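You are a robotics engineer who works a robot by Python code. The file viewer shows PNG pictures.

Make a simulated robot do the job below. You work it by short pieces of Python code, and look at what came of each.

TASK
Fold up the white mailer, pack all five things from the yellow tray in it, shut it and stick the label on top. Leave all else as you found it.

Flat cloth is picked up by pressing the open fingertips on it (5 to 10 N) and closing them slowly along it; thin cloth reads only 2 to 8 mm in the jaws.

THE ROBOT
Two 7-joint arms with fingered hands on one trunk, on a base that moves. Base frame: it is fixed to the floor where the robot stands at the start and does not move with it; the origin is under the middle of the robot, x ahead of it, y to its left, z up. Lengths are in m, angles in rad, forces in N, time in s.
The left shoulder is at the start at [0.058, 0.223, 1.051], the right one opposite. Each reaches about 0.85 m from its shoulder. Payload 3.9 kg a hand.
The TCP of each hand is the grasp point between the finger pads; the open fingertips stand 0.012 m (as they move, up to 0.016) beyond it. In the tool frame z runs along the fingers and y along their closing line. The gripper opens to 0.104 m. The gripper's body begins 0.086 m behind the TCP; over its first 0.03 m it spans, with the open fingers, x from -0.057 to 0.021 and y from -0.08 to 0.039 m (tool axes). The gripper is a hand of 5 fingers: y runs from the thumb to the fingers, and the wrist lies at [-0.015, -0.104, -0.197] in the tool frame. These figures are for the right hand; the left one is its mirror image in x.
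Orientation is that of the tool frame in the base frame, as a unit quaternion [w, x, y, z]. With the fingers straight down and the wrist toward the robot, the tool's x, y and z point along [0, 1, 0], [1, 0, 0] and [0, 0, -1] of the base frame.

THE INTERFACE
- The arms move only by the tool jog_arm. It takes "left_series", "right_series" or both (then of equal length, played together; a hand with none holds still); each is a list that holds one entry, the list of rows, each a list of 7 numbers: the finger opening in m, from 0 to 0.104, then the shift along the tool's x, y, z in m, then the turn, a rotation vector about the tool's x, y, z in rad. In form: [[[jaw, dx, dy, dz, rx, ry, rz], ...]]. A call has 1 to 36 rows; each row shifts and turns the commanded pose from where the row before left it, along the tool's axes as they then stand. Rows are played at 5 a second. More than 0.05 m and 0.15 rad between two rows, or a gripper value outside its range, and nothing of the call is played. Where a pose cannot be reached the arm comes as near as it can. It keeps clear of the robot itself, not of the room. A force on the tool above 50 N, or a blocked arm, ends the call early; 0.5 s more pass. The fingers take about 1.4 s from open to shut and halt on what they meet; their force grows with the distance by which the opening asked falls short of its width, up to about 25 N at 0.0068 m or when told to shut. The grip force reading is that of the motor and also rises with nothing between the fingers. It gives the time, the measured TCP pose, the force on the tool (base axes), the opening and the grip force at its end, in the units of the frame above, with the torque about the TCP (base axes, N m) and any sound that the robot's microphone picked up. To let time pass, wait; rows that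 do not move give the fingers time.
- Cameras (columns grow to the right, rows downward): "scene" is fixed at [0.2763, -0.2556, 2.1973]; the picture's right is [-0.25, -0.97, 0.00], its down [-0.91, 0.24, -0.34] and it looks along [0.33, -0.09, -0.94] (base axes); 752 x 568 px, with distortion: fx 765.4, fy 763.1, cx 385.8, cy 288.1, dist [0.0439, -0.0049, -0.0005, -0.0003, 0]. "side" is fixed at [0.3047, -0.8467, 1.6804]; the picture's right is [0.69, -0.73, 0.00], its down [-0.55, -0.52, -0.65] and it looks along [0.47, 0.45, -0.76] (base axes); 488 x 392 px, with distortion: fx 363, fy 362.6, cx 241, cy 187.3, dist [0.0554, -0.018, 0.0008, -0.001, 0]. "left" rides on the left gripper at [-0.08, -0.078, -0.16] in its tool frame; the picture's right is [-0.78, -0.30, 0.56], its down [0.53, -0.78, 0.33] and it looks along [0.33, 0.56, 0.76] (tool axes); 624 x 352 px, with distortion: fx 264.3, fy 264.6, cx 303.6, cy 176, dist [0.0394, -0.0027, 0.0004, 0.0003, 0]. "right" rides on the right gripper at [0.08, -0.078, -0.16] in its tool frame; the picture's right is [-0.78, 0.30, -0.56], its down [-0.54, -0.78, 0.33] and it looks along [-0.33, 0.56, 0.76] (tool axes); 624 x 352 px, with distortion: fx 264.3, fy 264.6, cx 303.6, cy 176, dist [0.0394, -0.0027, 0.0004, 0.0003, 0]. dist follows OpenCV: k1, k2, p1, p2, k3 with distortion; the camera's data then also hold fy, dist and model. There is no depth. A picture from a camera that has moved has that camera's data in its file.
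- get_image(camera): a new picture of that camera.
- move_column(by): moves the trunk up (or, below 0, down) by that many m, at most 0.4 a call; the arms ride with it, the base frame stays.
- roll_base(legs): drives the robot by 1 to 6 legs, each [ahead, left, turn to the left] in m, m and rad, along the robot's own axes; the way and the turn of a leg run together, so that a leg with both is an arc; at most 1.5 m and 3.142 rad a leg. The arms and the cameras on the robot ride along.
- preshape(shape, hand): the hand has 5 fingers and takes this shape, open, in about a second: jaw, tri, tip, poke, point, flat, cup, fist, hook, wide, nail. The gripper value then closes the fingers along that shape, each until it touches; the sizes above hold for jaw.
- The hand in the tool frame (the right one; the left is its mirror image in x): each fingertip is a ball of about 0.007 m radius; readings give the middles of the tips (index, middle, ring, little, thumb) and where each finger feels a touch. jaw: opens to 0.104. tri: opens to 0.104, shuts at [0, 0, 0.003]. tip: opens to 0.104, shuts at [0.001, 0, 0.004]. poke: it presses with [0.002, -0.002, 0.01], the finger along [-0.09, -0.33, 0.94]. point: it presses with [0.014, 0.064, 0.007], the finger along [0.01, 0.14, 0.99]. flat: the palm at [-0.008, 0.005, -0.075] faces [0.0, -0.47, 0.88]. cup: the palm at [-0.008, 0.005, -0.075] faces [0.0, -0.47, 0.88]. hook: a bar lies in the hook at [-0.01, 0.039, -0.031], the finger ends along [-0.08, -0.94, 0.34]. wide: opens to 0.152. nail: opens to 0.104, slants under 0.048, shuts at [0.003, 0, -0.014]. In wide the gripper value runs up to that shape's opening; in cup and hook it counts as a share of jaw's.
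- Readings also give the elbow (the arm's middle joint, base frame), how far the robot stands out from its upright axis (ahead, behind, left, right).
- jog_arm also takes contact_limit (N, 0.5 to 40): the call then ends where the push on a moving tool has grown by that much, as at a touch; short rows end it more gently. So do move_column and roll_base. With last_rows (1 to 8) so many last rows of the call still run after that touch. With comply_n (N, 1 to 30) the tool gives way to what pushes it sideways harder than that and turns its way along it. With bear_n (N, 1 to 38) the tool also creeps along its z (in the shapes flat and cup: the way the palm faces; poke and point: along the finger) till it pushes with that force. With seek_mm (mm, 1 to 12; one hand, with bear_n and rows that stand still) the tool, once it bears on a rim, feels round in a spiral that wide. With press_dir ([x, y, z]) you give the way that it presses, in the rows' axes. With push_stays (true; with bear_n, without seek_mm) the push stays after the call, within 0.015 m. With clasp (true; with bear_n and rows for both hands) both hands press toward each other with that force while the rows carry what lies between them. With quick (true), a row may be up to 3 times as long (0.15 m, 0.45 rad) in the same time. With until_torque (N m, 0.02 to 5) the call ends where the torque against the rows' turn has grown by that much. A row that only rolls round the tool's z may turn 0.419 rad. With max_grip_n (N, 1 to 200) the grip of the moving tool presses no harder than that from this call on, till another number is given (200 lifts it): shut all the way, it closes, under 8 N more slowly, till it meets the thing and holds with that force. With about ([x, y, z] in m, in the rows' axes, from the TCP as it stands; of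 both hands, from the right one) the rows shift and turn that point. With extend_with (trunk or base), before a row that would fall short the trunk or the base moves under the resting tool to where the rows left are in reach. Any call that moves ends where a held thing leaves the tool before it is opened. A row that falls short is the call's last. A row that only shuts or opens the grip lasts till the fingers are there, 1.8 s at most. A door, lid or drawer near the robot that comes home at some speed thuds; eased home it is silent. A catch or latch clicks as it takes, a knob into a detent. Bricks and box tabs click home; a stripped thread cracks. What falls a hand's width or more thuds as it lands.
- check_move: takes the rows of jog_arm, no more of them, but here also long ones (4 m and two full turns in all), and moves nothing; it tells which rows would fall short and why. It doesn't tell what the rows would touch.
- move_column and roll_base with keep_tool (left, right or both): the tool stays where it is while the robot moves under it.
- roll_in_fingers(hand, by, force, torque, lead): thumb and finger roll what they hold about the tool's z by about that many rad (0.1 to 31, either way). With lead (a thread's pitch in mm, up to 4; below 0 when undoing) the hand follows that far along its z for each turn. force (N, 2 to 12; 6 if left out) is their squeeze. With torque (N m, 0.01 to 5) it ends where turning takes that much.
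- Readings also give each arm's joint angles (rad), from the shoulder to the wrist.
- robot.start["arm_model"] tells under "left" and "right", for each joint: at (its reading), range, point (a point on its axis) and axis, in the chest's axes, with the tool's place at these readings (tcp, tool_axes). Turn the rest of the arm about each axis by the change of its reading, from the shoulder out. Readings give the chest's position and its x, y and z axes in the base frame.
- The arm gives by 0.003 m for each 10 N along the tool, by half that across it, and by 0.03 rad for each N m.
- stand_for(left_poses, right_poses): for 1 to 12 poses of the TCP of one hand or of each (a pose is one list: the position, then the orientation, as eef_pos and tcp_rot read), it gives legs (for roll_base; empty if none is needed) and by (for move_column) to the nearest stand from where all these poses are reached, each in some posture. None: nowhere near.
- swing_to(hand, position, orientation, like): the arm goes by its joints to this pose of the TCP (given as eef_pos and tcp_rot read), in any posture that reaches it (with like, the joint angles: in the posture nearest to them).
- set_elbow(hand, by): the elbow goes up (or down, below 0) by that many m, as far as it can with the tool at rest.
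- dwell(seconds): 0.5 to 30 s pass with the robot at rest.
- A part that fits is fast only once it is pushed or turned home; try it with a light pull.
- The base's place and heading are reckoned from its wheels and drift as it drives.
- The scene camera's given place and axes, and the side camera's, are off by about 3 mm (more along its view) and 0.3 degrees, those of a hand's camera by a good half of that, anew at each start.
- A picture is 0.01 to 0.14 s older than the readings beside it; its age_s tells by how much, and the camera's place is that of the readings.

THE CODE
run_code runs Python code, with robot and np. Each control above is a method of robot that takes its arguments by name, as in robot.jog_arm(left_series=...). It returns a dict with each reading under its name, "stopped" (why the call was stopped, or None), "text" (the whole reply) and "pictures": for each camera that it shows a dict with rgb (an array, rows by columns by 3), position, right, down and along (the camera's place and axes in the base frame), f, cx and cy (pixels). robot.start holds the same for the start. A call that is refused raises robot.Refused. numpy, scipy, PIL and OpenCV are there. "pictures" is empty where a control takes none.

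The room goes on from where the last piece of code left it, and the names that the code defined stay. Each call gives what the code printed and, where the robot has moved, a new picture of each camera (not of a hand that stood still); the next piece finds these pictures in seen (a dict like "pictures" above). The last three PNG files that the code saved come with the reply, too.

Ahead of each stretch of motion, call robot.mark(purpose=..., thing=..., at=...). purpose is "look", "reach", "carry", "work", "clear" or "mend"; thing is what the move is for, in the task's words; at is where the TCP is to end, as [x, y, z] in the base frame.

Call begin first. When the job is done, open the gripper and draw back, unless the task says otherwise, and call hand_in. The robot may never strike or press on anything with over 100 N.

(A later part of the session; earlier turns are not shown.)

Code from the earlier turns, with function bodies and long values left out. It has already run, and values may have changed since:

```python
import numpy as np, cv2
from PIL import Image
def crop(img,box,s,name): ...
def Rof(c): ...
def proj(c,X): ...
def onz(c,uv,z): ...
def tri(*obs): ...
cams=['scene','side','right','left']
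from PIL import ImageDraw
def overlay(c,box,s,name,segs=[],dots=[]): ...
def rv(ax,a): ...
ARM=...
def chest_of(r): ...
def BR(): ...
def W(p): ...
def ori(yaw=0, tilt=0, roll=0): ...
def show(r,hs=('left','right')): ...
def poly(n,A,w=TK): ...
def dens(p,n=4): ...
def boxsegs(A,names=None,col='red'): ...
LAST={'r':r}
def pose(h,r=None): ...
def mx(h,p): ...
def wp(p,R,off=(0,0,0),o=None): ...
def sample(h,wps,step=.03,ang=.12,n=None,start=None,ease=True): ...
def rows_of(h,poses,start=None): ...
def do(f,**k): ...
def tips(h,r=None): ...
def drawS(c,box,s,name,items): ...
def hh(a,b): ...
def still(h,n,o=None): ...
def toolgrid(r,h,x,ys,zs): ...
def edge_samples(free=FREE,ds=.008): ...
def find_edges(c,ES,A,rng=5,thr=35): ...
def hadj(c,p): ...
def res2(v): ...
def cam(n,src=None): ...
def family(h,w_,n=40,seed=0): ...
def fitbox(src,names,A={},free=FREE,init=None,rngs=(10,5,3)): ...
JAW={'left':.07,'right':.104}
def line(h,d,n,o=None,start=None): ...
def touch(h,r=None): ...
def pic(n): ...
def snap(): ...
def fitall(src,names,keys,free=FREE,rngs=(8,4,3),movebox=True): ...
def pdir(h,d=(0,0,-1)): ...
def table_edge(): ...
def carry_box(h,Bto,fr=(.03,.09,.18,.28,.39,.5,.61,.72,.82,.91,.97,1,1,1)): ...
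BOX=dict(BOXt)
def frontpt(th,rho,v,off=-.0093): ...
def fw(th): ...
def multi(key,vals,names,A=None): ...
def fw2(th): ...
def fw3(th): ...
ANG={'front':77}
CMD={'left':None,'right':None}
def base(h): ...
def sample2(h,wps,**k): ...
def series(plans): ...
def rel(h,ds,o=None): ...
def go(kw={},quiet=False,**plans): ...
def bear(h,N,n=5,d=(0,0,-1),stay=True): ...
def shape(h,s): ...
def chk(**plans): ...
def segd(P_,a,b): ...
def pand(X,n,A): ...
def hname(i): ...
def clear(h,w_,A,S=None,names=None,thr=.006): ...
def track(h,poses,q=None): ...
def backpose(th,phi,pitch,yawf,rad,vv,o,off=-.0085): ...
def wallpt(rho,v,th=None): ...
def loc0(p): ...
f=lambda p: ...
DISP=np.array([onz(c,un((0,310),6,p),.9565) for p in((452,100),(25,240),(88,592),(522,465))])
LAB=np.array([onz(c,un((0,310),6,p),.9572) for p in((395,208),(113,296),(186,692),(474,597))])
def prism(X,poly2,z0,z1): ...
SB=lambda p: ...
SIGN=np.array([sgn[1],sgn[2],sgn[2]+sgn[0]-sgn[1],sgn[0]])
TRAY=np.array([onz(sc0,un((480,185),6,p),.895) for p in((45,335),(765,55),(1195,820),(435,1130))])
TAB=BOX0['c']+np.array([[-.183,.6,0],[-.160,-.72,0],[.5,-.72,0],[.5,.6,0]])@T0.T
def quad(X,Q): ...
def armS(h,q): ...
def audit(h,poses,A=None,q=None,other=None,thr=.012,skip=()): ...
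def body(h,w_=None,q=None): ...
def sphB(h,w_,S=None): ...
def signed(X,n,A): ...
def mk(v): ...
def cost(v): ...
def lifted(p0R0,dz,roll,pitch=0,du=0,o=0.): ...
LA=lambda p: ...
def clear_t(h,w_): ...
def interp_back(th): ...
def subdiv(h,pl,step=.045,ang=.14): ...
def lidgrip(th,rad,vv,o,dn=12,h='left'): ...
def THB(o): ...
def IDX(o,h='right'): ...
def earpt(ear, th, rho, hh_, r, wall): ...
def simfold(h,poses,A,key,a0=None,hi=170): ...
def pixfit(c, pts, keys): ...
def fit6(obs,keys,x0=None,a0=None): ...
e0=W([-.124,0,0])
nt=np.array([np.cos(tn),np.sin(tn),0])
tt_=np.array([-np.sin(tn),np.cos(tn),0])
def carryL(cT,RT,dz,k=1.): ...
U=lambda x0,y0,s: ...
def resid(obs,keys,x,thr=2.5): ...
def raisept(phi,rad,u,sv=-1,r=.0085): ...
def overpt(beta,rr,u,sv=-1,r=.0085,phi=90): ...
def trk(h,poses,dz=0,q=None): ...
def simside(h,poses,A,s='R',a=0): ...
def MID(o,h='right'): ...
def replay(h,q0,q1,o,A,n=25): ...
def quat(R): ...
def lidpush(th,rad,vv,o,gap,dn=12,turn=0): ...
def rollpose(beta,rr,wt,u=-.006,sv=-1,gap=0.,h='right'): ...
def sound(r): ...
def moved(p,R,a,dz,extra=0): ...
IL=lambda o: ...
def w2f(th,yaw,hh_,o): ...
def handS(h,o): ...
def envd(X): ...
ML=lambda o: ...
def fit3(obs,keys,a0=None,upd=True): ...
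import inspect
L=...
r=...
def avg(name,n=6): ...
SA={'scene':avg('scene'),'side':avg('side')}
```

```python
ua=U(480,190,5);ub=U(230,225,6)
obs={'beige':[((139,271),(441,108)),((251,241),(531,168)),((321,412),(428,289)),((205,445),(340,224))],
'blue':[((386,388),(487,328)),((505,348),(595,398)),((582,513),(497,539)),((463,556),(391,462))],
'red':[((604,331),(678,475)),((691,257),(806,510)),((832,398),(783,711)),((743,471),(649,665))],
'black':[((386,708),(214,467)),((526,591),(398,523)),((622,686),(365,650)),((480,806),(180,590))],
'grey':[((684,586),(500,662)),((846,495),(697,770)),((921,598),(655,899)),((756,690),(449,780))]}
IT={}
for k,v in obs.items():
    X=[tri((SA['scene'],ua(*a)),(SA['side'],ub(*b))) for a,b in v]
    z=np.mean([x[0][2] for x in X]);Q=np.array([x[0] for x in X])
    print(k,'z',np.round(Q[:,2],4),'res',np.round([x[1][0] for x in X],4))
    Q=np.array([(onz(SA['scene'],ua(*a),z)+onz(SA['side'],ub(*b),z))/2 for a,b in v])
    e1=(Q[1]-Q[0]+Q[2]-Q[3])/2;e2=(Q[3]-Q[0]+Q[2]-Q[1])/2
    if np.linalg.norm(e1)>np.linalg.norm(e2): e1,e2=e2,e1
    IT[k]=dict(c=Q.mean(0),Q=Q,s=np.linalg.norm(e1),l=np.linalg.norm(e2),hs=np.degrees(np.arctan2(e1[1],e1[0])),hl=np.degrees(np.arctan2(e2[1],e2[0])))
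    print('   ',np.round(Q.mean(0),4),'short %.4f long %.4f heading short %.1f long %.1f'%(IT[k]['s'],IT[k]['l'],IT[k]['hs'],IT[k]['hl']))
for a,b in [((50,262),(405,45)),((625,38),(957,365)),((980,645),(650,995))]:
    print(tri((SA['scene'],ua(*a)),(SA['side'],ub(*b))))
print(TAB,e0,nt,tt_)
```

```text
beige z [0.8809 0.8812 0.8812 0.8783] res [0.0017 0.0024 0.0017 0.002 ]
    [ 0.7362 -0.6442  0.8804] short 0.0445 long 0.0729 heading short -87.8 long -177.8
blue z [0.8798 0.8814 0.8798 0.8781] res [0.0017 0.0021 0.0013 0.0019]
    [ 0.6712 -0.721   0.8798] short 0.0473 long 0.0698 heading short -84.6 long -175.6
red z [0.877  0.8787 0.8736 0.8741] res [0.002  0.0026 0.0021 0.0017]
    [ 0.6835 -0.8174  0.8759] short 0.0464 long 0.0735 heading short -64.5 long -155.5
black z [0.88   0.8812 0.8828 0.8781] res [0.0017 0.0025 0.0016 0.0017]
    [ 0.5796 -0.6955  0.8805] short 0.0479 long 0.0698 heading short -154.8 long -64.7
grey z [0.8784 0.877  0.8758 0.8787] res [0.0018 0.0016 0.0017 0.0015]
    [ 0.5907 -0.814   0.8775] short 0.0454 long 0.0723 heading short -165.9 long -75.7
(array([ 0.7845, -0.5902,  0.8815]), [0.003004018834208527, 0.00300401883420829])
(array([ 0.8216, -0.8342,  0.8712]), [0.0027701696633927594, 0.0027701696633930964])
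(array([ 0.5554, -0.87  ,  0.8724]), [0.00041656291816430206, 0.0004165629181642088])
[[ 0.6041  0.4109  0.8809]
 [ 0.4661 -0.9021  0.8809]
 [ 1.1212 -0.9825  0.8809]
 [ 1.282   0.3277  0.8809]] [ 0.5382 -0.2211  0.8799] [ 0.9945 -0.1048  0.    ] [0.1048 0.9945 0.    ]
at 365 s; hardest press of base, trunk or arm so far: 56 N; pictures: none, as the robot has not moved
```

```python
sc=cam('scene',SA);sd=cam('side',SA)
IT={}
for k,v in obs.items():
    X=[tri((sc,ua(*a)),(sd,ub(*b))) for a,b in v]
    z=np.mean([x[0][2] for x in X]);Q=np.array([x[0] for x in X])
    print(k,'z',np.round(Q[:,2],4),'res',np.round([x[1][0] for x in X],4))
    Q=np.array([(onz(sc,ua(*a),z)+onz(sd,ub(*b),z))/2 for a,b in v])
    e1=(Q[1]-Q[0]+Q[2]-Q[3])/2;e2=(Q[3]-Q[0]+Q[2]-Q[1])/2
    if np.linalg.norm(e1)>np.linalg.norm(e2): e1,e2=e2,e1
    IT[k]=dict(c=Q.mean(0),Q=Q,s=np.linalg.norm(e1),l=np.linalg.norm(e2),hs=np.degrees(np.arctan2(e1[1],e1[0])),hl=np.degrees(np.arctan2(e2[1],e2[0])))
    print('   ',np.round(Q.mean(0),4),'short %.4f long %.4f heading short %.1f long %.1f'%(IT[k]['s'],IT[k]['l'],IT[k]['hs'],IT[k]['hl']))
for a,b in [((50,262),(405,45)),((625,38),(957,365)),((980,645),(650,995))]:
    print(tri((sc,ua(*a)),(sd,ub(*b))))
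# which earlier hand pictures show the tray?
cT_=TRAY.mean(0)
for nme in ['P','P1','P2']+['P%d'%i for i in range(3,26)]:
    s_=globals().get(nme)
    if isinstance(s_,dict) and 'right' in s_ and isinstance(s_['right'],dict):
        c=s_['right'];Y=Rof(c)@(cT_-c['position'])
        if Y[2]>0:
            print(nme,np.round(proj(c,cT_)),np.round(np.linalg.norm(Y),2),np.round(c['position'],2))
```

```text
beige z [0.8895 0.8901 0.8904 0.8871] res [0.0001 0.0007 0.0002 0.0005]
    [ 0.7314 -0.6513  0.8893] short 0.0441 long 0.0721 heading short -87.6 long -177.7
blue z [0.8892 0.8913 0.89   0.8878] res [0.0002 0.0006 0.     0.0006]
    [ 0.6669 -0.7275  0.8896] short 0.0469 long 0.0690 heading short -84.4 long -175.4
red z [0.8874 0.8894 0.8852 0.8852] res [0.0005 0.001  0.0007 0.0005]
    [ 0.679  -0.8227  0.8868] short 0.0459 long 0.0726 heading short -64.3 long -155.3
black z [0.8893 0.8911 0.8929 0.8877] res [0.0006 0.0013 0.0005 0.0006]
    [ 0.5763 -0.7025  0.8902] short 0.0473 long 0.0692 heading short -154.6 long -64.5
grey z [0.8891 0.8885 0.8877 0.8896] res [0.0006 0.0004 0.0006 0.0005]
    [ 0.5873 -0.8195  0.8887] short 0.0448 long 0.0716 heading short -165.7 long -75.5
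(array([ 0.7792, -0.5974,  0.8898]), [0.0012859715807123893, 0.0012859715807122785])
(array([ 0.8159, -0.8389,  0.8816]), [0.0009141886644851534, 0.0009141886644852645])
(array([ 0.5523, -0.8748,  0.8848]), [0.0005456106726182587, 0.0005456106726181122])
P [[465. 237.]] 0.69 [ 0.34 -0.2   1.19]
P1 [[413. 245.]] 0.75 [ 0.34 -0.2   1.32]
P2 [[321. 252.]] 0.54 [ 0.52 -0.43  1.32]
P3 [[321. 252.]] 0.54 [ 0.52 -0.43  1.32]
P4 [[321. 252.]] 0.54 [ 0.52 -0.43  1.32]
P5 [[525. 313.]] 0.63 [ 0.48 -0.17  1.09]
P6 [[554. 311.]] 0.63 [ 0.49 -0.15  1.06]
P7 [[589. 321.]] 0.62 [ 0.5  -0.15  1.03]
P8 [[574. 321.]] 0.63 [ 0.5  -0.15  1.04]
P9 [[608. 401.]] 0.54 [ 0.38 -0.28  0.96]
P10 [[608. 401.]] 0.54 [ 0.38 -0.28  0.96]
P11 [[609. 402.]] 0.54 [ 0.38 -0.28  0.96]
P12 [[608. 401.]] 0.54 [ 0.38 -0.28  0.96]
P13 [[536. 393.]] 0.53 [ 0.54 -0.25  1.09]
P14 [[533. 396.]] 0.54 [ 0.49 -0.26  1.08]
P15 [[552. 424.]] 0.52 [ 0.56 -0.25  1.08]
P16 [[536. 380.]] 0.54 [ 0.49 -0.25  1.08]
P17 [[530. 362.]] 0.55 [ 0.44 -0.25  1.05]
P18 [[573. 454.]] 0.51 [ 0.58 -0.26  1.07]
P19 [[547. 389.]] 0.53 [ 0.47 -0.26  1.05]
P20 [[483. 329.]] 0.61 [ 0.48 -0.2   1.14]
P21 [[604. 352.]] 0.67 [ 0.48 -0.14  1.14]
P22 [[582. 313.]] 0.67 [ 0.5  -0.1   1.04]
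P23 [[581. 317.]] 0.67 [ 0.51 -0.1   1.04]
P24 [[582. 316.]] 0.67 [ 0.5  -0.1   1.04]
P25 [[581. 315.]] 0.67 [ 0.5  -0.1   1.04]
at 365 s; hardest press of base, trunk or arm so far: 56 N; pictures: none, as the robot has not moved
```

```python
def wori(hd,tilt=0,roll=0): return ori(hd,tilt,roll)   # world-frame version (no box yaw)
ch=chest_of(LAST['r']);qR=np.array(LAST['r']['right_joint angles'])
print(ARM['right']['lim'])
for k,it in IT.items():
    for kind,h0 in(('short',it['hs']),('long',it['hl'])):
        for hd in ((h0+90)%180-90,(h0+90)%180+90,(h0+90)%180-270):
            if hd>135 or hd<-125: continue
            tgt=np.r_[it['c'][:2],.895]
            ps=sample('right',[(pose('right')[0]+[0,0,.12],pose('right')[1],None),(tgt+[0,0,.1],wori(hd),None),(tgt,wori(hd),None)])
            tr=track('right',ps);x=tr[-1]
            print(k,kind,'%.0f'%hd,'err %.3f %.2f margin %.2f'%(x[1],x[2],x[3]),np.round(x[0],2),'sw %.2f'%np.linalg.norm(x[4][5]-x[4][1]),'elb z %.2f'%x[4][3][2])
```

```text
[[-1.1519  2.9671]
 [-0.4014  2.5656]
 [-2.5656  2.5656]
 [ 0.0349  2.5133]
 [-2.8623  2.8623]
 [-2.0071  2.0071]
 [-3.002   3.002 ]]
beige short -88 err 0.040 1.15 margin 0.00 [ 1.95  0.53 -2.57  1.3   1.53 -1.18 -3.  ] sw 0.53 elb z 1.27
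beige short 92 err 0.028 0.03 margin 0.00 [ 1.43  0.43 -0.69  0.03  1.27 -1.79 -2.14] sw 0.63 elb z 1.16
beige long 2 err 0.000 0.00 margin 1.04 [ 0.98  0.98 -0.93  1.37  1.16 -0.97  0.12] sw 0.51 elb z 1.09
blue short -84 err 0.000 0.00 margin 0.37 [ 1.18  0.96 -1.24  1.41  0.71 -1.64  1.75] sw 0.51 elb z 1.11
blue short 96 err 0.026 0.03 margin 0.00 [ 1.42  0.57 -0.64  0.03  1.17 -1.89 -2.32] sw 0.63 elb z 1.16
blue long 5 err 0.000 0.00 margin 1.09 [ 0.81  1.18 -0.78  1.38  1.38 -0.92 -0.15] sw 0.51 elb z 1.10
red short -64 err 0.000 0.00 margin 0.74 [ 1.05  1.03 -1.    1.19  0.7  -1.27  1.18] sw 0.54 elb z 1.10
red short 116 err 0.084 0.20 margin 0.00 [ 1.33  0.75 -0.71  0.39  1.11 -2.01 -2.57] sw 0.63 elb z 1.14
red long 25 err 0.000 0.00 margin 0.45 [ 1.12  0.86 -0.52  0.48  1.44 -1.31 -1.19] sw 0.62 elb z 1.10
black short 25 err 0.000 0.00 margin 0.91 [ 0.55  1.44 -0.72  1.6   1.82 -0.83 -0.63] sw 0.47 elb z 1.15
black long -65 err 0.000 0.00 margin 0.51 [ 0.88  1.29 -1.05  1.92  0.69 -1.5   1.64] sw 0.39 elb z 1.13
black long 115 err 0.000 0.00 margin 0.10 [ 1.21  0.96 -1.17  0.86  1.86 -1.91 -2.22] sw 0.59 elb z 1.12
grey short 14 err 0.000 0.00 margin 0.98 [ 0.53  1.28 -0.46  1.18  1.74 -1.03 -0.76] sw 0.55 elb z 1.11
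grey long -76 err 0.000 0.00 margin 0.61 [ 0.89  1.27 -0.97  1.54  0.73 -1.4   1.49] sw 0.48 elb z 1.12
grey long 104 err 0.029 0.11 margin 0.00 [ 1.27  0.83 -0.64  0.33  1.19 -2.01 -2.49] sw 0.63 elb z 1.13
at 365 s; hardest press of base, trunk or arm so far: 56 N; pictures: none, as the robot has not moved
```

```python
pR,RR=pose('right');pL,RL_=pose('left')
plR=[(pR+[0,0,z],RR,o) for z,o in [(.008,.104),(.03,.1),(.06,.096),(.09,.092),(.11,.09)]]
plL=[(pL+[0,0,z],RL_,0.) for z in (.002,.0042,.0042,.0042,.0042)]
audit('right',plR,ANG|{'stripL':90,'inL':90},thr=.01)
ANG.update(stripL=90,inL=90,outR=90)
if chk(left=plL,right=plR):
    robot.mark(purpose='clear',thing='mailer',at=list(map(float,plR[-1][0])))
    r=go({'max_grip_n':20},left=plL,right=plR);CMD['left']=CMD['right']=None;print(touch('left'))
```

```text
right ik err 0.000 margin 0.52 elbow z 0.15..0.22 {'base': '8mm row0 m0'}
every row is in reach
left miss mm [ 1.4  2.7 -3.1] deg 0.6
right miss mm [ 1.3  2.5 -4.7] deg 2.6
t 367.3 stopped: None
left box [-0.0139  0.1246  0.0308] F [-0.  -0.2  2.4] w 0.0093 g 19.7 q [ 0.78  0.74 -0.79  2.    1.37 -1.38 -0.47]
right box [-0.0045 -0.1156  0.1194] F [ 0.5 -0.1  0.1] w 0.0918 g 0.0 q [ 1.05  0.57 -0.72  1.72  1.6  -1.72 -0.78]
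  | left_touch: [[-0.0057, 0.008, 0.0049], [0.0111, 0.0082, 0.0042], [0.0269, 0.0069, -0.0005], [0.0415, 0.006, -0.012], [-0.0012, -0.0011, 0.0018]]
  | left joints allow a turn about the tool's z of: [2.967, -1.571]
  | right joints allow a turn about the tool's z of: [3.84, -2.443]
  | hardest press of base, trunk or arm so far: 56 N
  | stops so far: 1
[(0, array([-0.0196,  0.1168,  0.0257])), (1, array([-0.0028,  0.1165,  0.0263])), (2, array([0.013 , 0.1177, 0.031 ])), (3, array([0.0277, 0.1182, 0.0424])), (4, array([-0.0151,  0.1258,  0.029 ]))]
at 367 s; hardest press of base, trunk or arm so far: 56 N; pictures: scene, right, side
```

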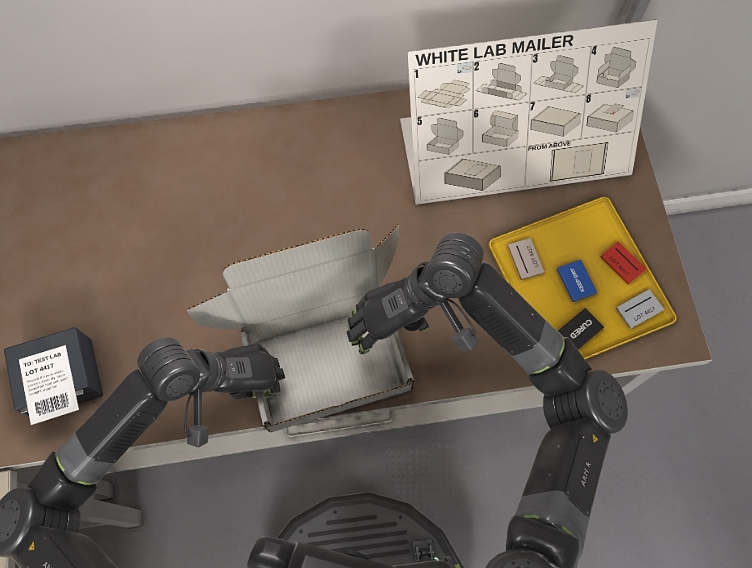

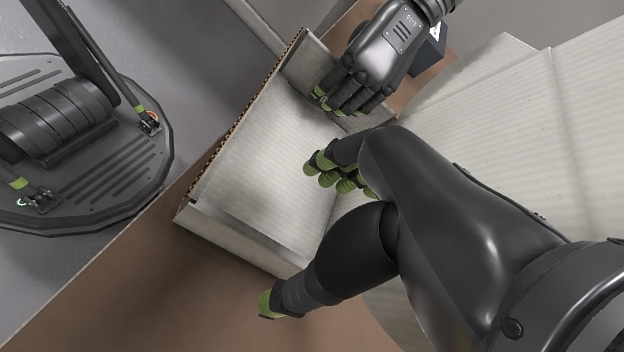

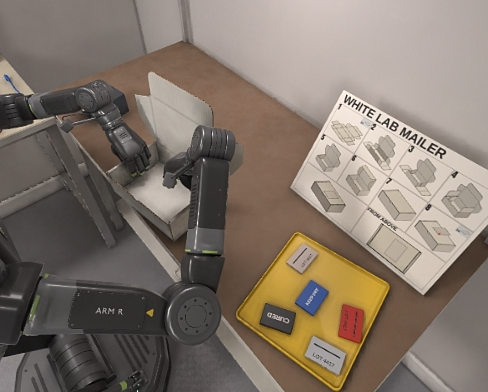

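```python
pR,RR=pose('right');pL,RL_=pose('left')
it=IT['black'];hov=np.r_[it['c'][:2],.975]
wR=[(W([-.035,-.22,.135]),BR()@ori(68,0),.08),(hov+[0,.03,.025],wori(30),.07),(hov,wori(25.4),.068)]
plR=sample('right',wR,step=.04,ang=.13)
n=len(plR)
dyaw=np.radians(-9);shift=.052*nt+.022*tt_
cB=BOX['c'].copy()
def mvL(a):
    R=rv([0,0,1],dyaw*a);return (cB+shift*a+R@(pL-cB)+[0,0,.0008*min(1,a*5+.5)],R@RL_,0.)
aa=np.clip((np.arange(1,n+1)-3)/(n-4),0,1);aa=aa*aa*(3-2*aa)
plL=[mvL(a) for a in aa]
audit('right',plR,ANG,thr=.03);audit('left',plL,None,thr=.03)
print(n)
if chk(left=plL,right=plR):
    robot.mark(purpose='reach',thing='black piece in the yellow tray',at=list(map(float,plR[-1][0])))
    r=go({},left=plL,right=plR);print(touch('left'))
```

```text
right ik err 0.000 margin 0.39 elbow z 0.20..0.29 {}
left ik err 0.000 margin 0.52 elbow z 0.15..0.19 {'table': '20mm row0 m0'}
12
every row is in reach
left miss mm [-0.8  0.6 -1.7] deg 0.3
right miss mm [ 0.1  0.8 -0.5] deg 0.4
t 371.0 stopped: None
left box [0.0593 0.1416 0.0299] F [-0.3 -0.5  0.7] w 0.0098 g 20.2 q [ 0.9   0.66 -0.79  1.64  1.51 -1.47 -0.85]
right box [-0.0494 -0.4513  0.0946] F [-0.8  0.3  0.2] w 0.071 g 0.1 q [ 0.29  1.41 -0.17  1.67  1.73 -1.1  -0.51]
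  | left_touch: [[-0.0059, 0.0077, 0.0042], [0.0099, 0.007, 0.0029], [0.0267, 0.0059, 0.0004], -, [-0.0014, -0.0007, 0.0006]]
  | left joints allow a turn about the tool's z of: [2.443, -2.094]
  | right joints allow a turn about the tool's z of: [3.316, -2.443]
  | hardest press of base, trunk or arm so far: 56 N
  | stops so far: 1
[(0, array([0.0522, 0.135 , 0.0255])), (1, array([0.0679, 0.1332, 0.0267])), (2, array([0.0847, 0.1316, 0.0291])), (4, array([0.058 , 0.1425, 0.0293]))]
at 371 s; hardest press of base, trunk or arm so far: 56 N; pictures: scene, right, left, side
```

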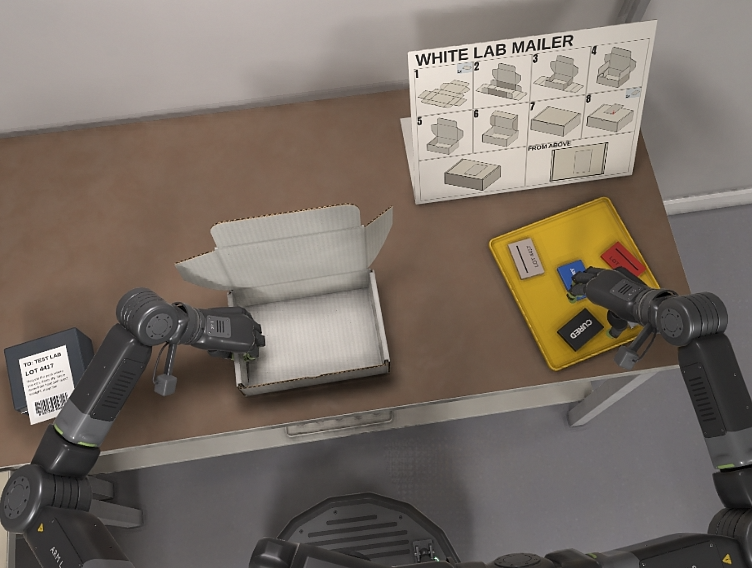

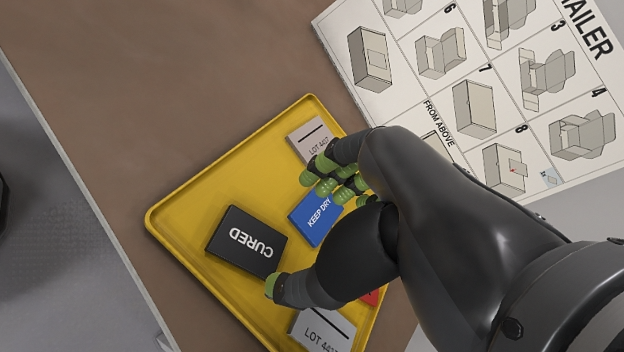

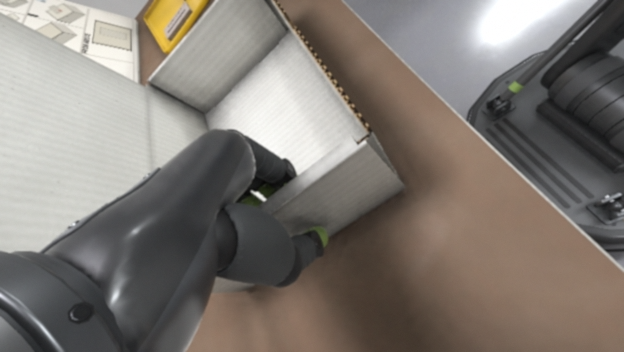

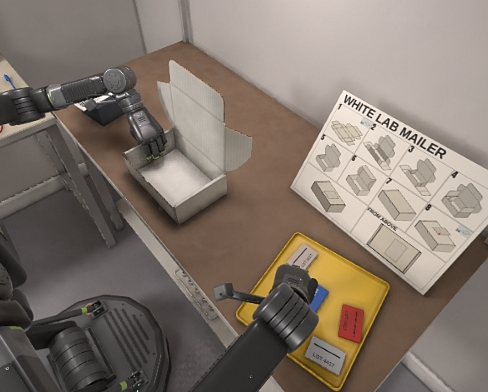

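```python
SB={n:avg(n,5) for n in cams}
cr=cam('right',SB)
crop(cr['rgb'],(135,85,400,352),4,'a.png')
BOX['c']=cB+shift;BOX['yaw']+=np.radians(-7)
overlay(cam('scene',SB),(165,190,405,410),4.5,'b.png',segs=boxsegs(ANG) if boxsegs.__code__.co_argcount>=1 else [])
overlay(cam('side',SB),(110,50,265,230),5.5,'c.png',segs=boxsegs(ANG))
```

```text
at 371 s; hardest press of base, trunk or arm so far: 56 N; pictures: a.png, b.png, c.png
```

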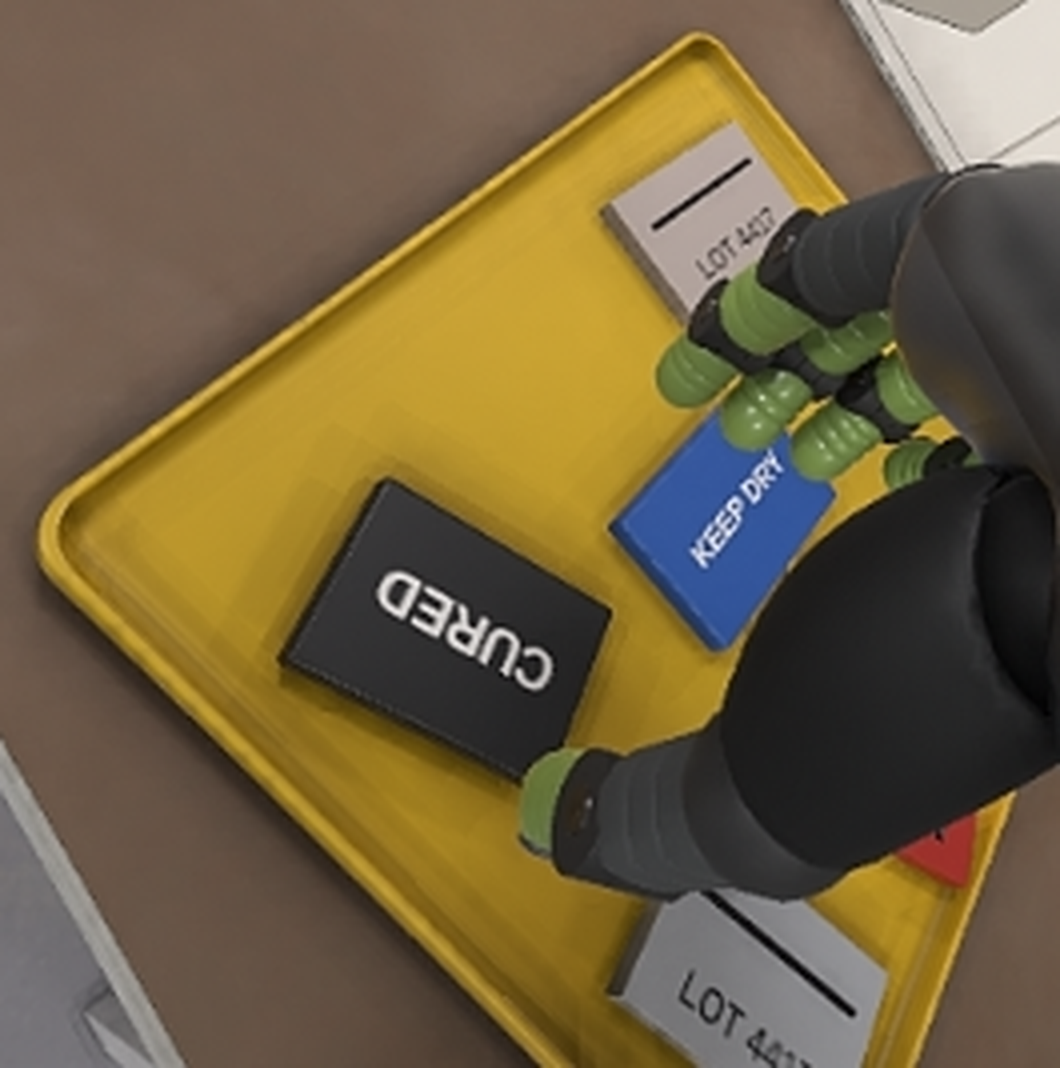

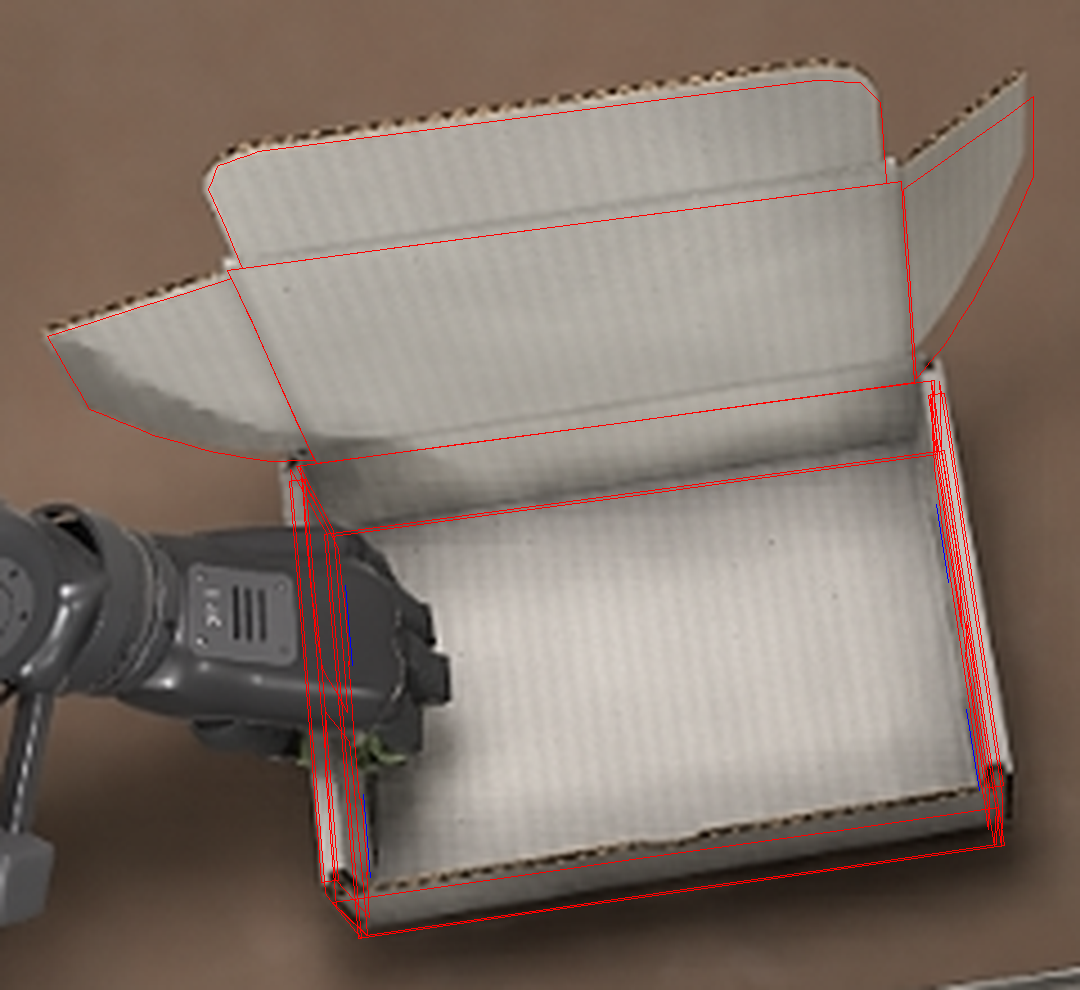

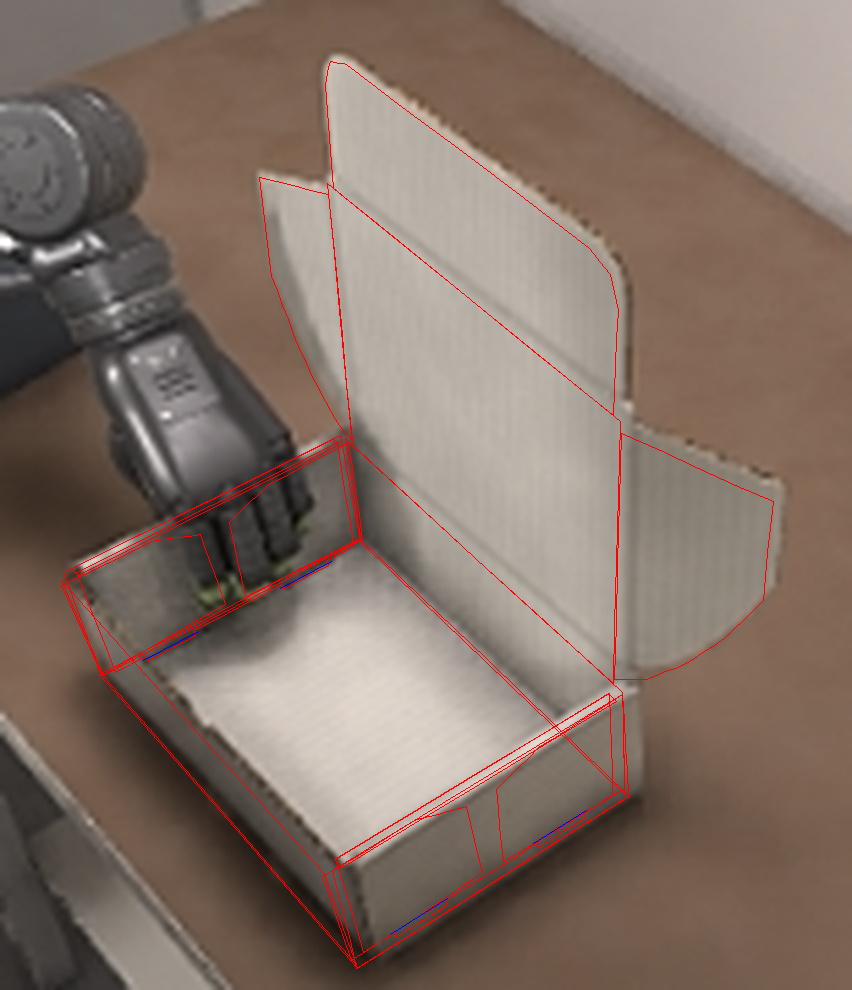

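```python
sc=cam('scene',SB);sd=cam('side',SB)
u1=U(165,190,4.5);u2=U(110,50,5.5)
ob=[(sc,'dustL',(.2883,.1835,.0015),u1(47,330)),(sc,'dustR',(.2883,-.1835,.0015),u1(1023,72)),(sc,'lid',(.319,.115,.0015),u1(225,261)),(sc,'lid',(.319,-.115,.0015),u1(892,158)),
(sc,'front',(-.1595,.1225,.0015),u1(332,892)),(sc,'front',(-.1595,-.1225,.0015),u1(1003,783)),(sc,'back',(.16,.1225,.0015),u1(293,457)),(sc,'back',(.16,-.1225,.0015),u1(934,358)),
(sd,'dustL',(.2883,.1835,.0015),u2(259,173)),(sd,'dustR',(.2883,-.1835,.0015),u2(782,484)),(sd,'lid',(.319,-.115,.0015),u2(630,404)),(sd,'base',(.083,-.1285,0),u2(644,795)),(sd,'base',(-.085,-.1275,0),u2(364,964)),(sd,'base',(-.085,.1275,0),u2(103,672))]
fit3(ob,['lid','dustL','dustR','front'])
print(BOX)
u3=U(135,85,4)
hob={'black':{0:(387,480),1:(611,611),3:(281,661)},'beige':{0:(733,121),3:(609,204)},'blue':{1:(835,494),2:(724,643),3:(620,522)},'grey':{2:(880,1068+30),3:(622,995),1:(886,974)},'red':{2:(966,886)}}
scA=cam('scene',SA);sdA=cam('side',SA)
for k,d in hob.items():
    for i,px in d.items():
        a,b=obs[k][i];X,res_=tri((scA,ua(*a)),(sdA,ub(*b)),(cr,u3(*px)))
        X2,r2=tri((scA,ua(*a)),(cr,u3(*px)))
        print(k,i,np.round(X,4),np.round(res_,4),np.round(X2,4),'hand@.891',np.round(onz(cr,u3(*px),.891)-IT[k]['Q'][i],4))
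# thickness from the visible side faces
for k,top,bot in [('beige',(609,204),(599,211)),('blue',(620,522),(610,528)),('grey',(622,995),(609,989))]:
    X=onz(cr,u3(*top),.891);d=proj(cr,X-[0,0,.001])[0]-proj(cr,X)[0];print(k,'thick mm',(u3(*bot)-u3(*top))@d/(d@d))
```

```text
shift [ 0.0057 -0.0004  0.    ] yaw -5.3 {'lid': -2.7, 'dustL': 0.6, 'dustR': -41.1, 'front': 88.1} res med 0.41 max 1.7
{'c': array([ 0.6797, -0.2344,  0.8799]), 'yaw': np.float64(-0.09181104193807033)}
black 0 [ 0.5829 -0.6602  0.8895] [0.0008 0.0012 0.0017] [ 0.5807 -0.6589  0.8949] hand@.891 [-0.0007  0.0024  0.0008]
black 1 [ 0.6132 -0.7229  0.8882] [0.0019 0.0017 0.0021] [ 0.6097 -0.7206  0.8945] hand@.891 [-0.0017  0.0036  0.0008]
black 3 [ 0.5407 -0.6804  0.887 ] [0.0014 0.0016 0.0027] [ 0.5368 -0.677   0.901 ] hand@.891 [-0.0014  0.004   0.0008]
beige 0 [ 0.7661 -0.6266  0.8895] [0.0012 0.0013 0.0025] [ 0.7646 -0.6257  0.8913] hand@.891 [-0.0029  0.0034  0.0017]
beige 3 [ 0.6947 -0.6297  0.8887] [0.0006 0.0017 0.0021] [ 0.6928 -0.6286  0.8918] hand@.891 [-0.0017  0.0029  0.0017]
blue 1 [ 0.7042 -0.747   0.8886] [0.002  0.0011 0.0026] [ 0.7018 -0.7454  0.8917] hand@.891 [-0.0019  0.0046  0.0014]
blue 2 [ 0.6357 -0.7524  0.8879] [0.0017 0.0007 0.0024] [ 0.6337 -0.7504  0.8926] hand@.891 [-0.0005  0.0044  0.0014]
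blue 3 [ 0.6312 -0.7064  0.8874] [0.0011 0.001  0.0017] [ 0.6286 -0.7045  0.8927] hand@.891 [-0.0011  0.003   0.0014]
grey 2 [ 0.5788 -0.8573  0.8948] [0.0061 0.0063 0.0121] [ 0.5723 -0.8397  0.9215] hand@.891 [0.0191 0.0002 0.0023]
grey 3 [ 0.5573 -0.79    0.8865] [0.0013 0.0006 0.0011] [ 0.5583 -0.7922  0.8818] hand@.891 [-0.0009  0.0038  0.0023]
grey 1 [ 0.6188 -0.8487  0.8861] [0.0009 0.0006 0.0006] [ 0.619  -0.8494  0.8849] hand@.891 [-0.0022  0.0042  0.0023]
red 2 [ 0.6569 -0.8584  0.8857] [0.0016 0.0009 0.0021] [ 0.6546 -0.8551  0.8906] hand@.891 [-0.0007  0.0053  0.0042]
beige thick mm 5.487950126883463
blue thick mm 5.58357715496264
grey thick mm 6.027279593178722
at 371 s; hardest press of base, trunk or arm so far: 56 N; pictures: none, as the robot has not moved
```

```python
r=LAST['r'];print(np.array(r['right_fingertips']));print(np.array(r['left_fingertips']))
for k in IT:
    dz=.890-IT[k]['c'][2]
    Q=np.array([onz(scA,ua(*a),.890) for a,b in obs[k]]);Q2=np.array([onz(sdA,ub(*b),.890) for a,b in obs[k]])
    print(k,np.round(Q.mean(0)-IT[k]['c'],4),np.round(Q2.mean(0)-IT[k]['c'],4))
    IT[k]['Q']=Q+[-.0008,.0018,0];IT[k]['c']=IT[k]['Q'].mean(0)
# top view of the tray from the scene camera at z=0.89
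def topview(c,z,x0,x1,y0,y1,s=3000):
    xs=np.arange(x1,x0,-1/s);ys=np.arange(y1,y0,-1/s);G=np.stack(np.meshgrid(xs,ys,indexing='ij'),-1).reshape(-1,2)
    uv=proj(c,np.c_[G,np.full(len(G),z)]).reshape(len(xs),len(ys),2).astype(np.float32)
    return Image.fromarray(cv2.remap(c['rgb'],uv[...,0],uv[...,1],cv2.INTER_CUBIC)),(lambda X:((y1-X[1])*s,(x1-X[0])*s))
GR={'black':(25.4,0.,.066),'grey':(14.3,0.,.064),'blue':(4.6,0,.088),'red':(24.7,0,.09),'beige':(-87.7,0,.064)}
def drawgr(c,name,z=.89,sh=(0,0,0)):
    im,f=topview(c,z,.49,.84,-.90,-.57);d=ImageDraw.Draw(im)
    for k,(hd,dx,o) in GR.items():
        R=wori(hd);p=IT[k]['c']+R@[dx+.003,0,0]-np.array(sh)
        for x,y in((.006,o/2+.007),(-.011,o/2+.007),(-.028,o/2+.007),(0,-o/2-.007)):
            a,b=f(p+R@[x,y,0]);d.ellipse((a-21,b-21,a+21,b+21),outline='cyan')
        d.polygon([f(q-np.array(sh)) for q in IT[k]['Q']],outline='lime')
    im.save(name)
drawgr(scA,'a.png',sh=(-.0008,.0018,0));drawgr(sdA,'b.png');drawgr(cr,'c.png')
```

```text
[[ 0.0061  0.0416  0.0043]
 [-0.0112  0.0409  0.0045]
 [-0.0275  0.0422 -0.0007]
 [-0.0418  0.0411 -0.0117]
 [ 0.     -0.0414  0.0039]]
[[-0.0057  0.0128  0.0036]
 [ 0.0103  0.0128  0.0032]
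 [ 0.0271  0.0127 -0.0009]
 [ 0.0416  0.0108 -0.0126]
 [-0.0013 -0.0059  0.0015]]
beige [-0.0007  0.0003  0.0007] [ 0.     -0.0003  0.0007]
blue [-0.0005  0.0003  0.0004] [ 0.0002 -0.0002  0.0004]
red [-0.0017  0.0016  0.0032] [-0.0008 -0.0004  0.0032]
black [-0.0007  0.0001 -0.0002] [ 0.0009 -0.0001 -0.0002]
grey [-0.0008  0.0007  0.0013] [ 0.0001 -0.0002  0.0013]
at 371 s; hardest press of base, trunk or arm so far: 56 N; pictures: a.png, b.png, c.png
```

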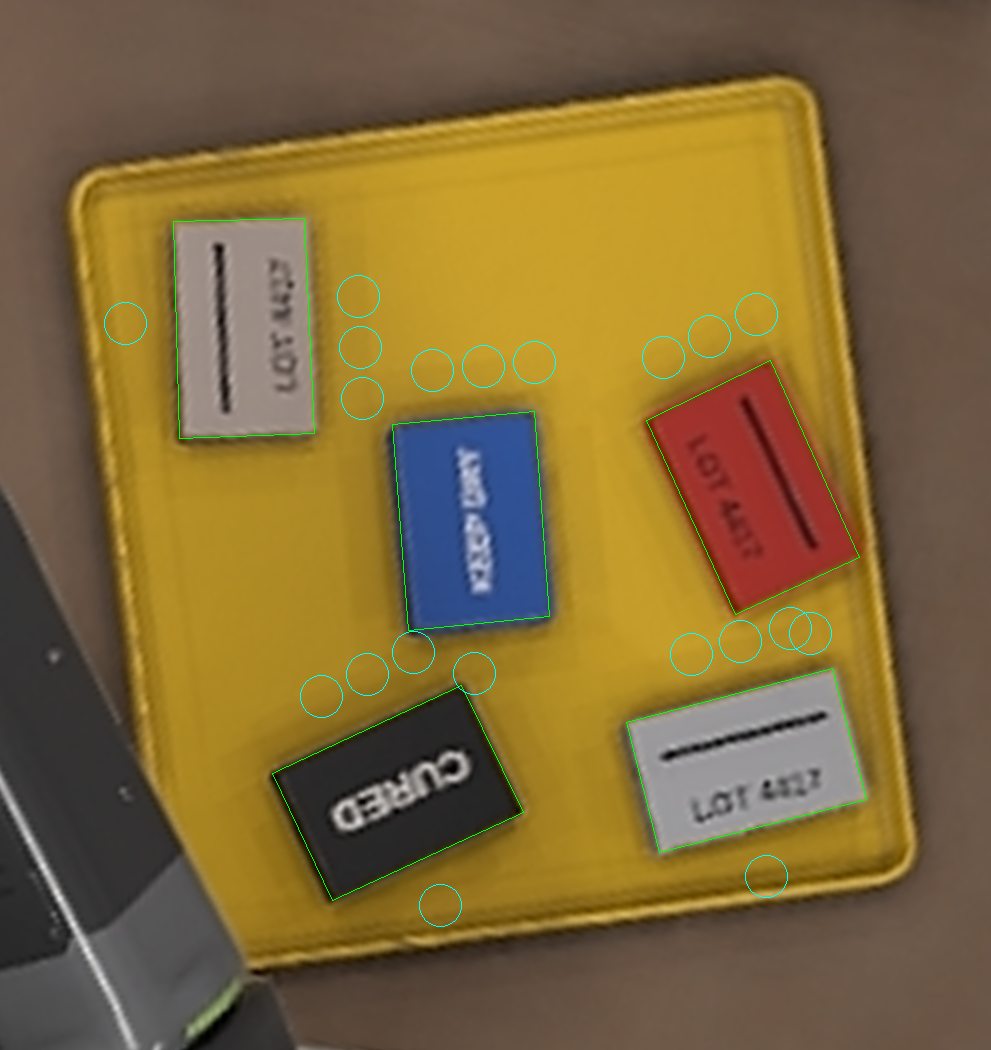

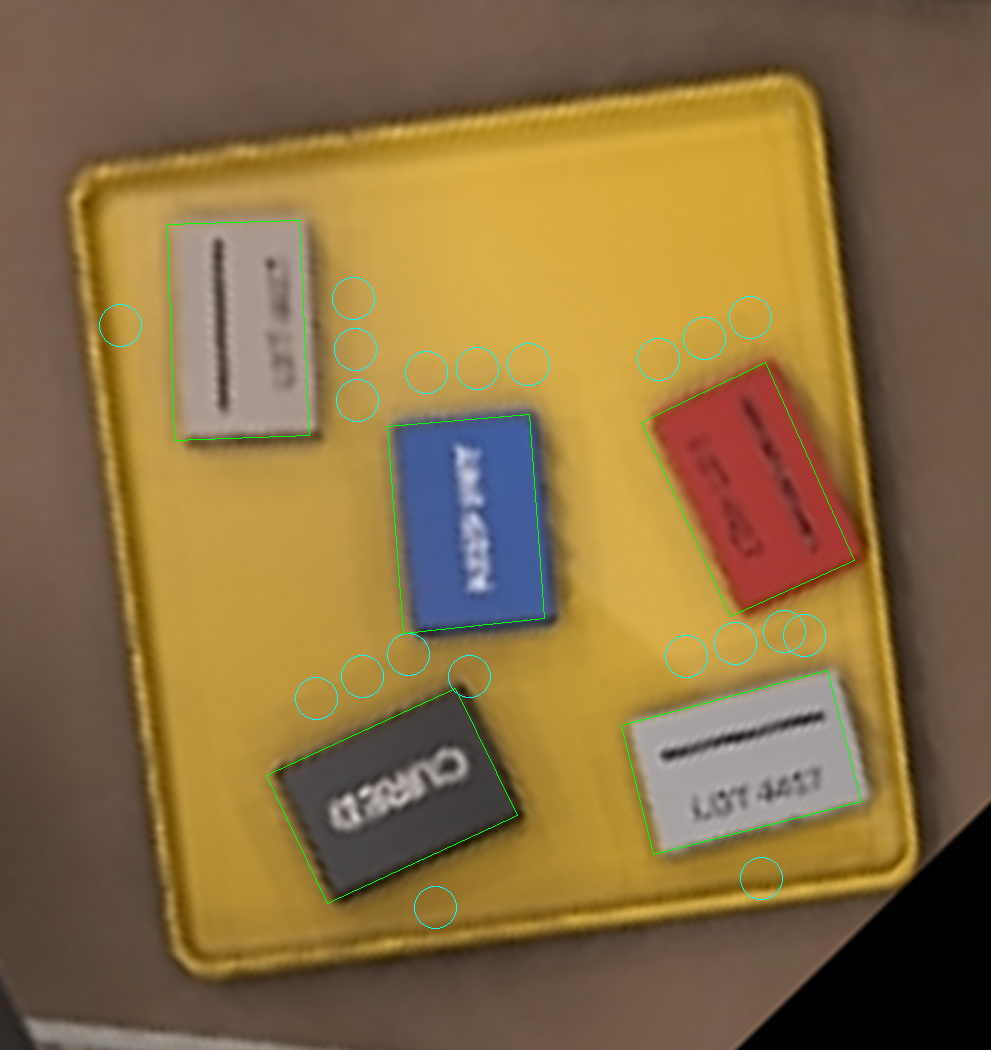

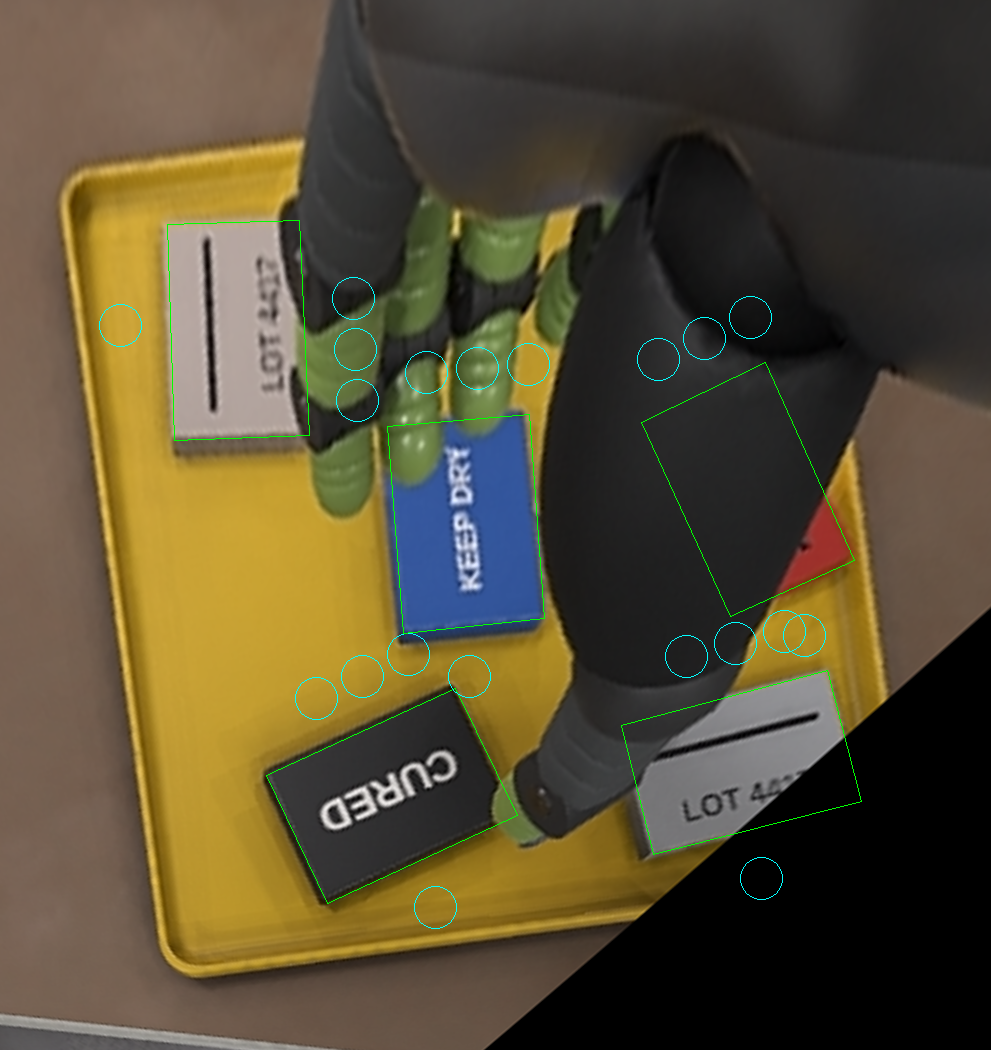

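```python
def grasp_pose(k,hd,z,dx=0.,dy=0.,o=None,tilt=0):
    R=wori(hd,tilt);p=IT[k]['c']+wori(hd)@[dx+.003,dy,0];p[2]=z;return (p,R,o)
g=grasp_pose('black',25.4,.900,dy=-.001,o=.062)
pl=sample('right',[(g[0]+[0,0,.03],g[1],.062),g],step=.025)
robot.mark(purpose='reach',thing='black piece',at=list(map(float,g[0]-[0,0,.005])))
r=go({},quiet=True,right=pl)
r=do('jog_arm',right_series=[still('right',3)],bear_n=2.5);CMD['right']=None
print(np.round(pose('right')[0],4),r['right_contact_force'],r.get('right_touch'),r['stopped'])
```

```text
right miss mm [1.2 2.4 1. ] deg 0.5
[ 0.5737 -0.6959  0.8964] [-0.1, 0.8, 0.0] None None
at 373 s; hardest press of base, trunk or arm so far: 56 N; pictures: scene, right, side
```

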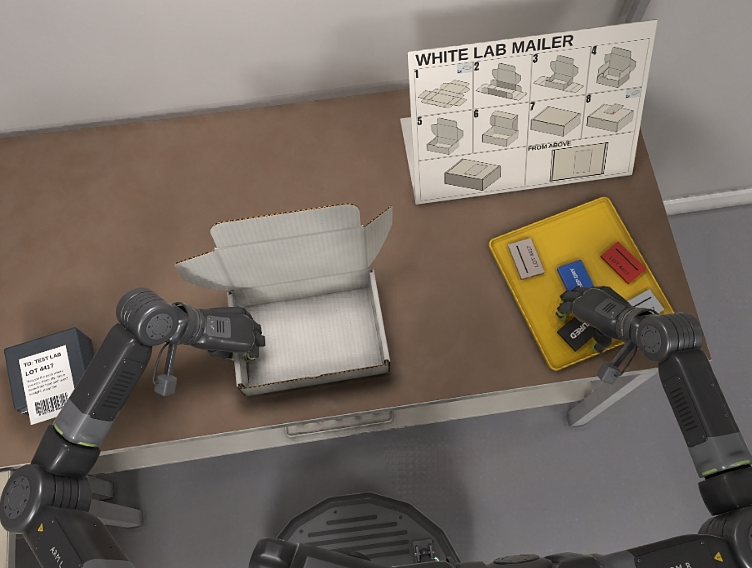

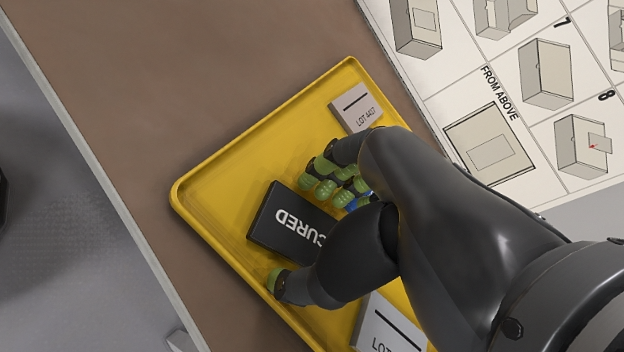

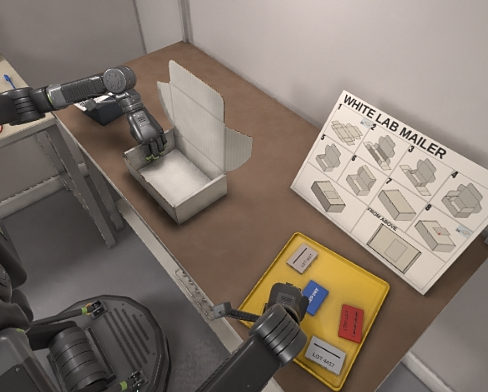

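```python
robot.mark(purpose='reach',thing='black piece',at=[.5737,-.6959,.894])
r=do('jog_arm',right_series=[still('right',4)],bear_n=3);CMD['right']=None
print(np.round(pose('right')[0],4),r['right_contact_force'],r.get('right_mean force'),r.get('right_touch'),r['stopped'])
if r.get('right_touch'):
    r=do('jog_arm',right_series=[still('right',1,.03)],max_grip_n=8);JAW['right']=.03
    print(np.round(pose('right')[0],4),r['right_contact_force'],r['right_gripper_width'],r['right_gripper_force'],r.get('right_touch'),r['stopped'])
```

```text
[ 0.5744 -0.6964  0.8961] [-0.2, 1.0, 2.8] [0.05, -0.14, 2.16] [[0.0098, 0.0402, 0.0123], [-0.0085, 0.038, 0.0114], None, None, None] None
[ 0.5742 -0.6962  0.8963] [-0.3, 0.1, 2.2] 0.0427 7.7 [[0.0066, 0.0249, 0.0058], [-0.0113, 0.0232, 0.0042], [-0.027, 0.0228, 0.0028], None, [0.001, -0.0248, 0.0045]] None
at 376 s; hardest press of base, trunk or arm so far: 56 N; pictures: scene, right, side
```

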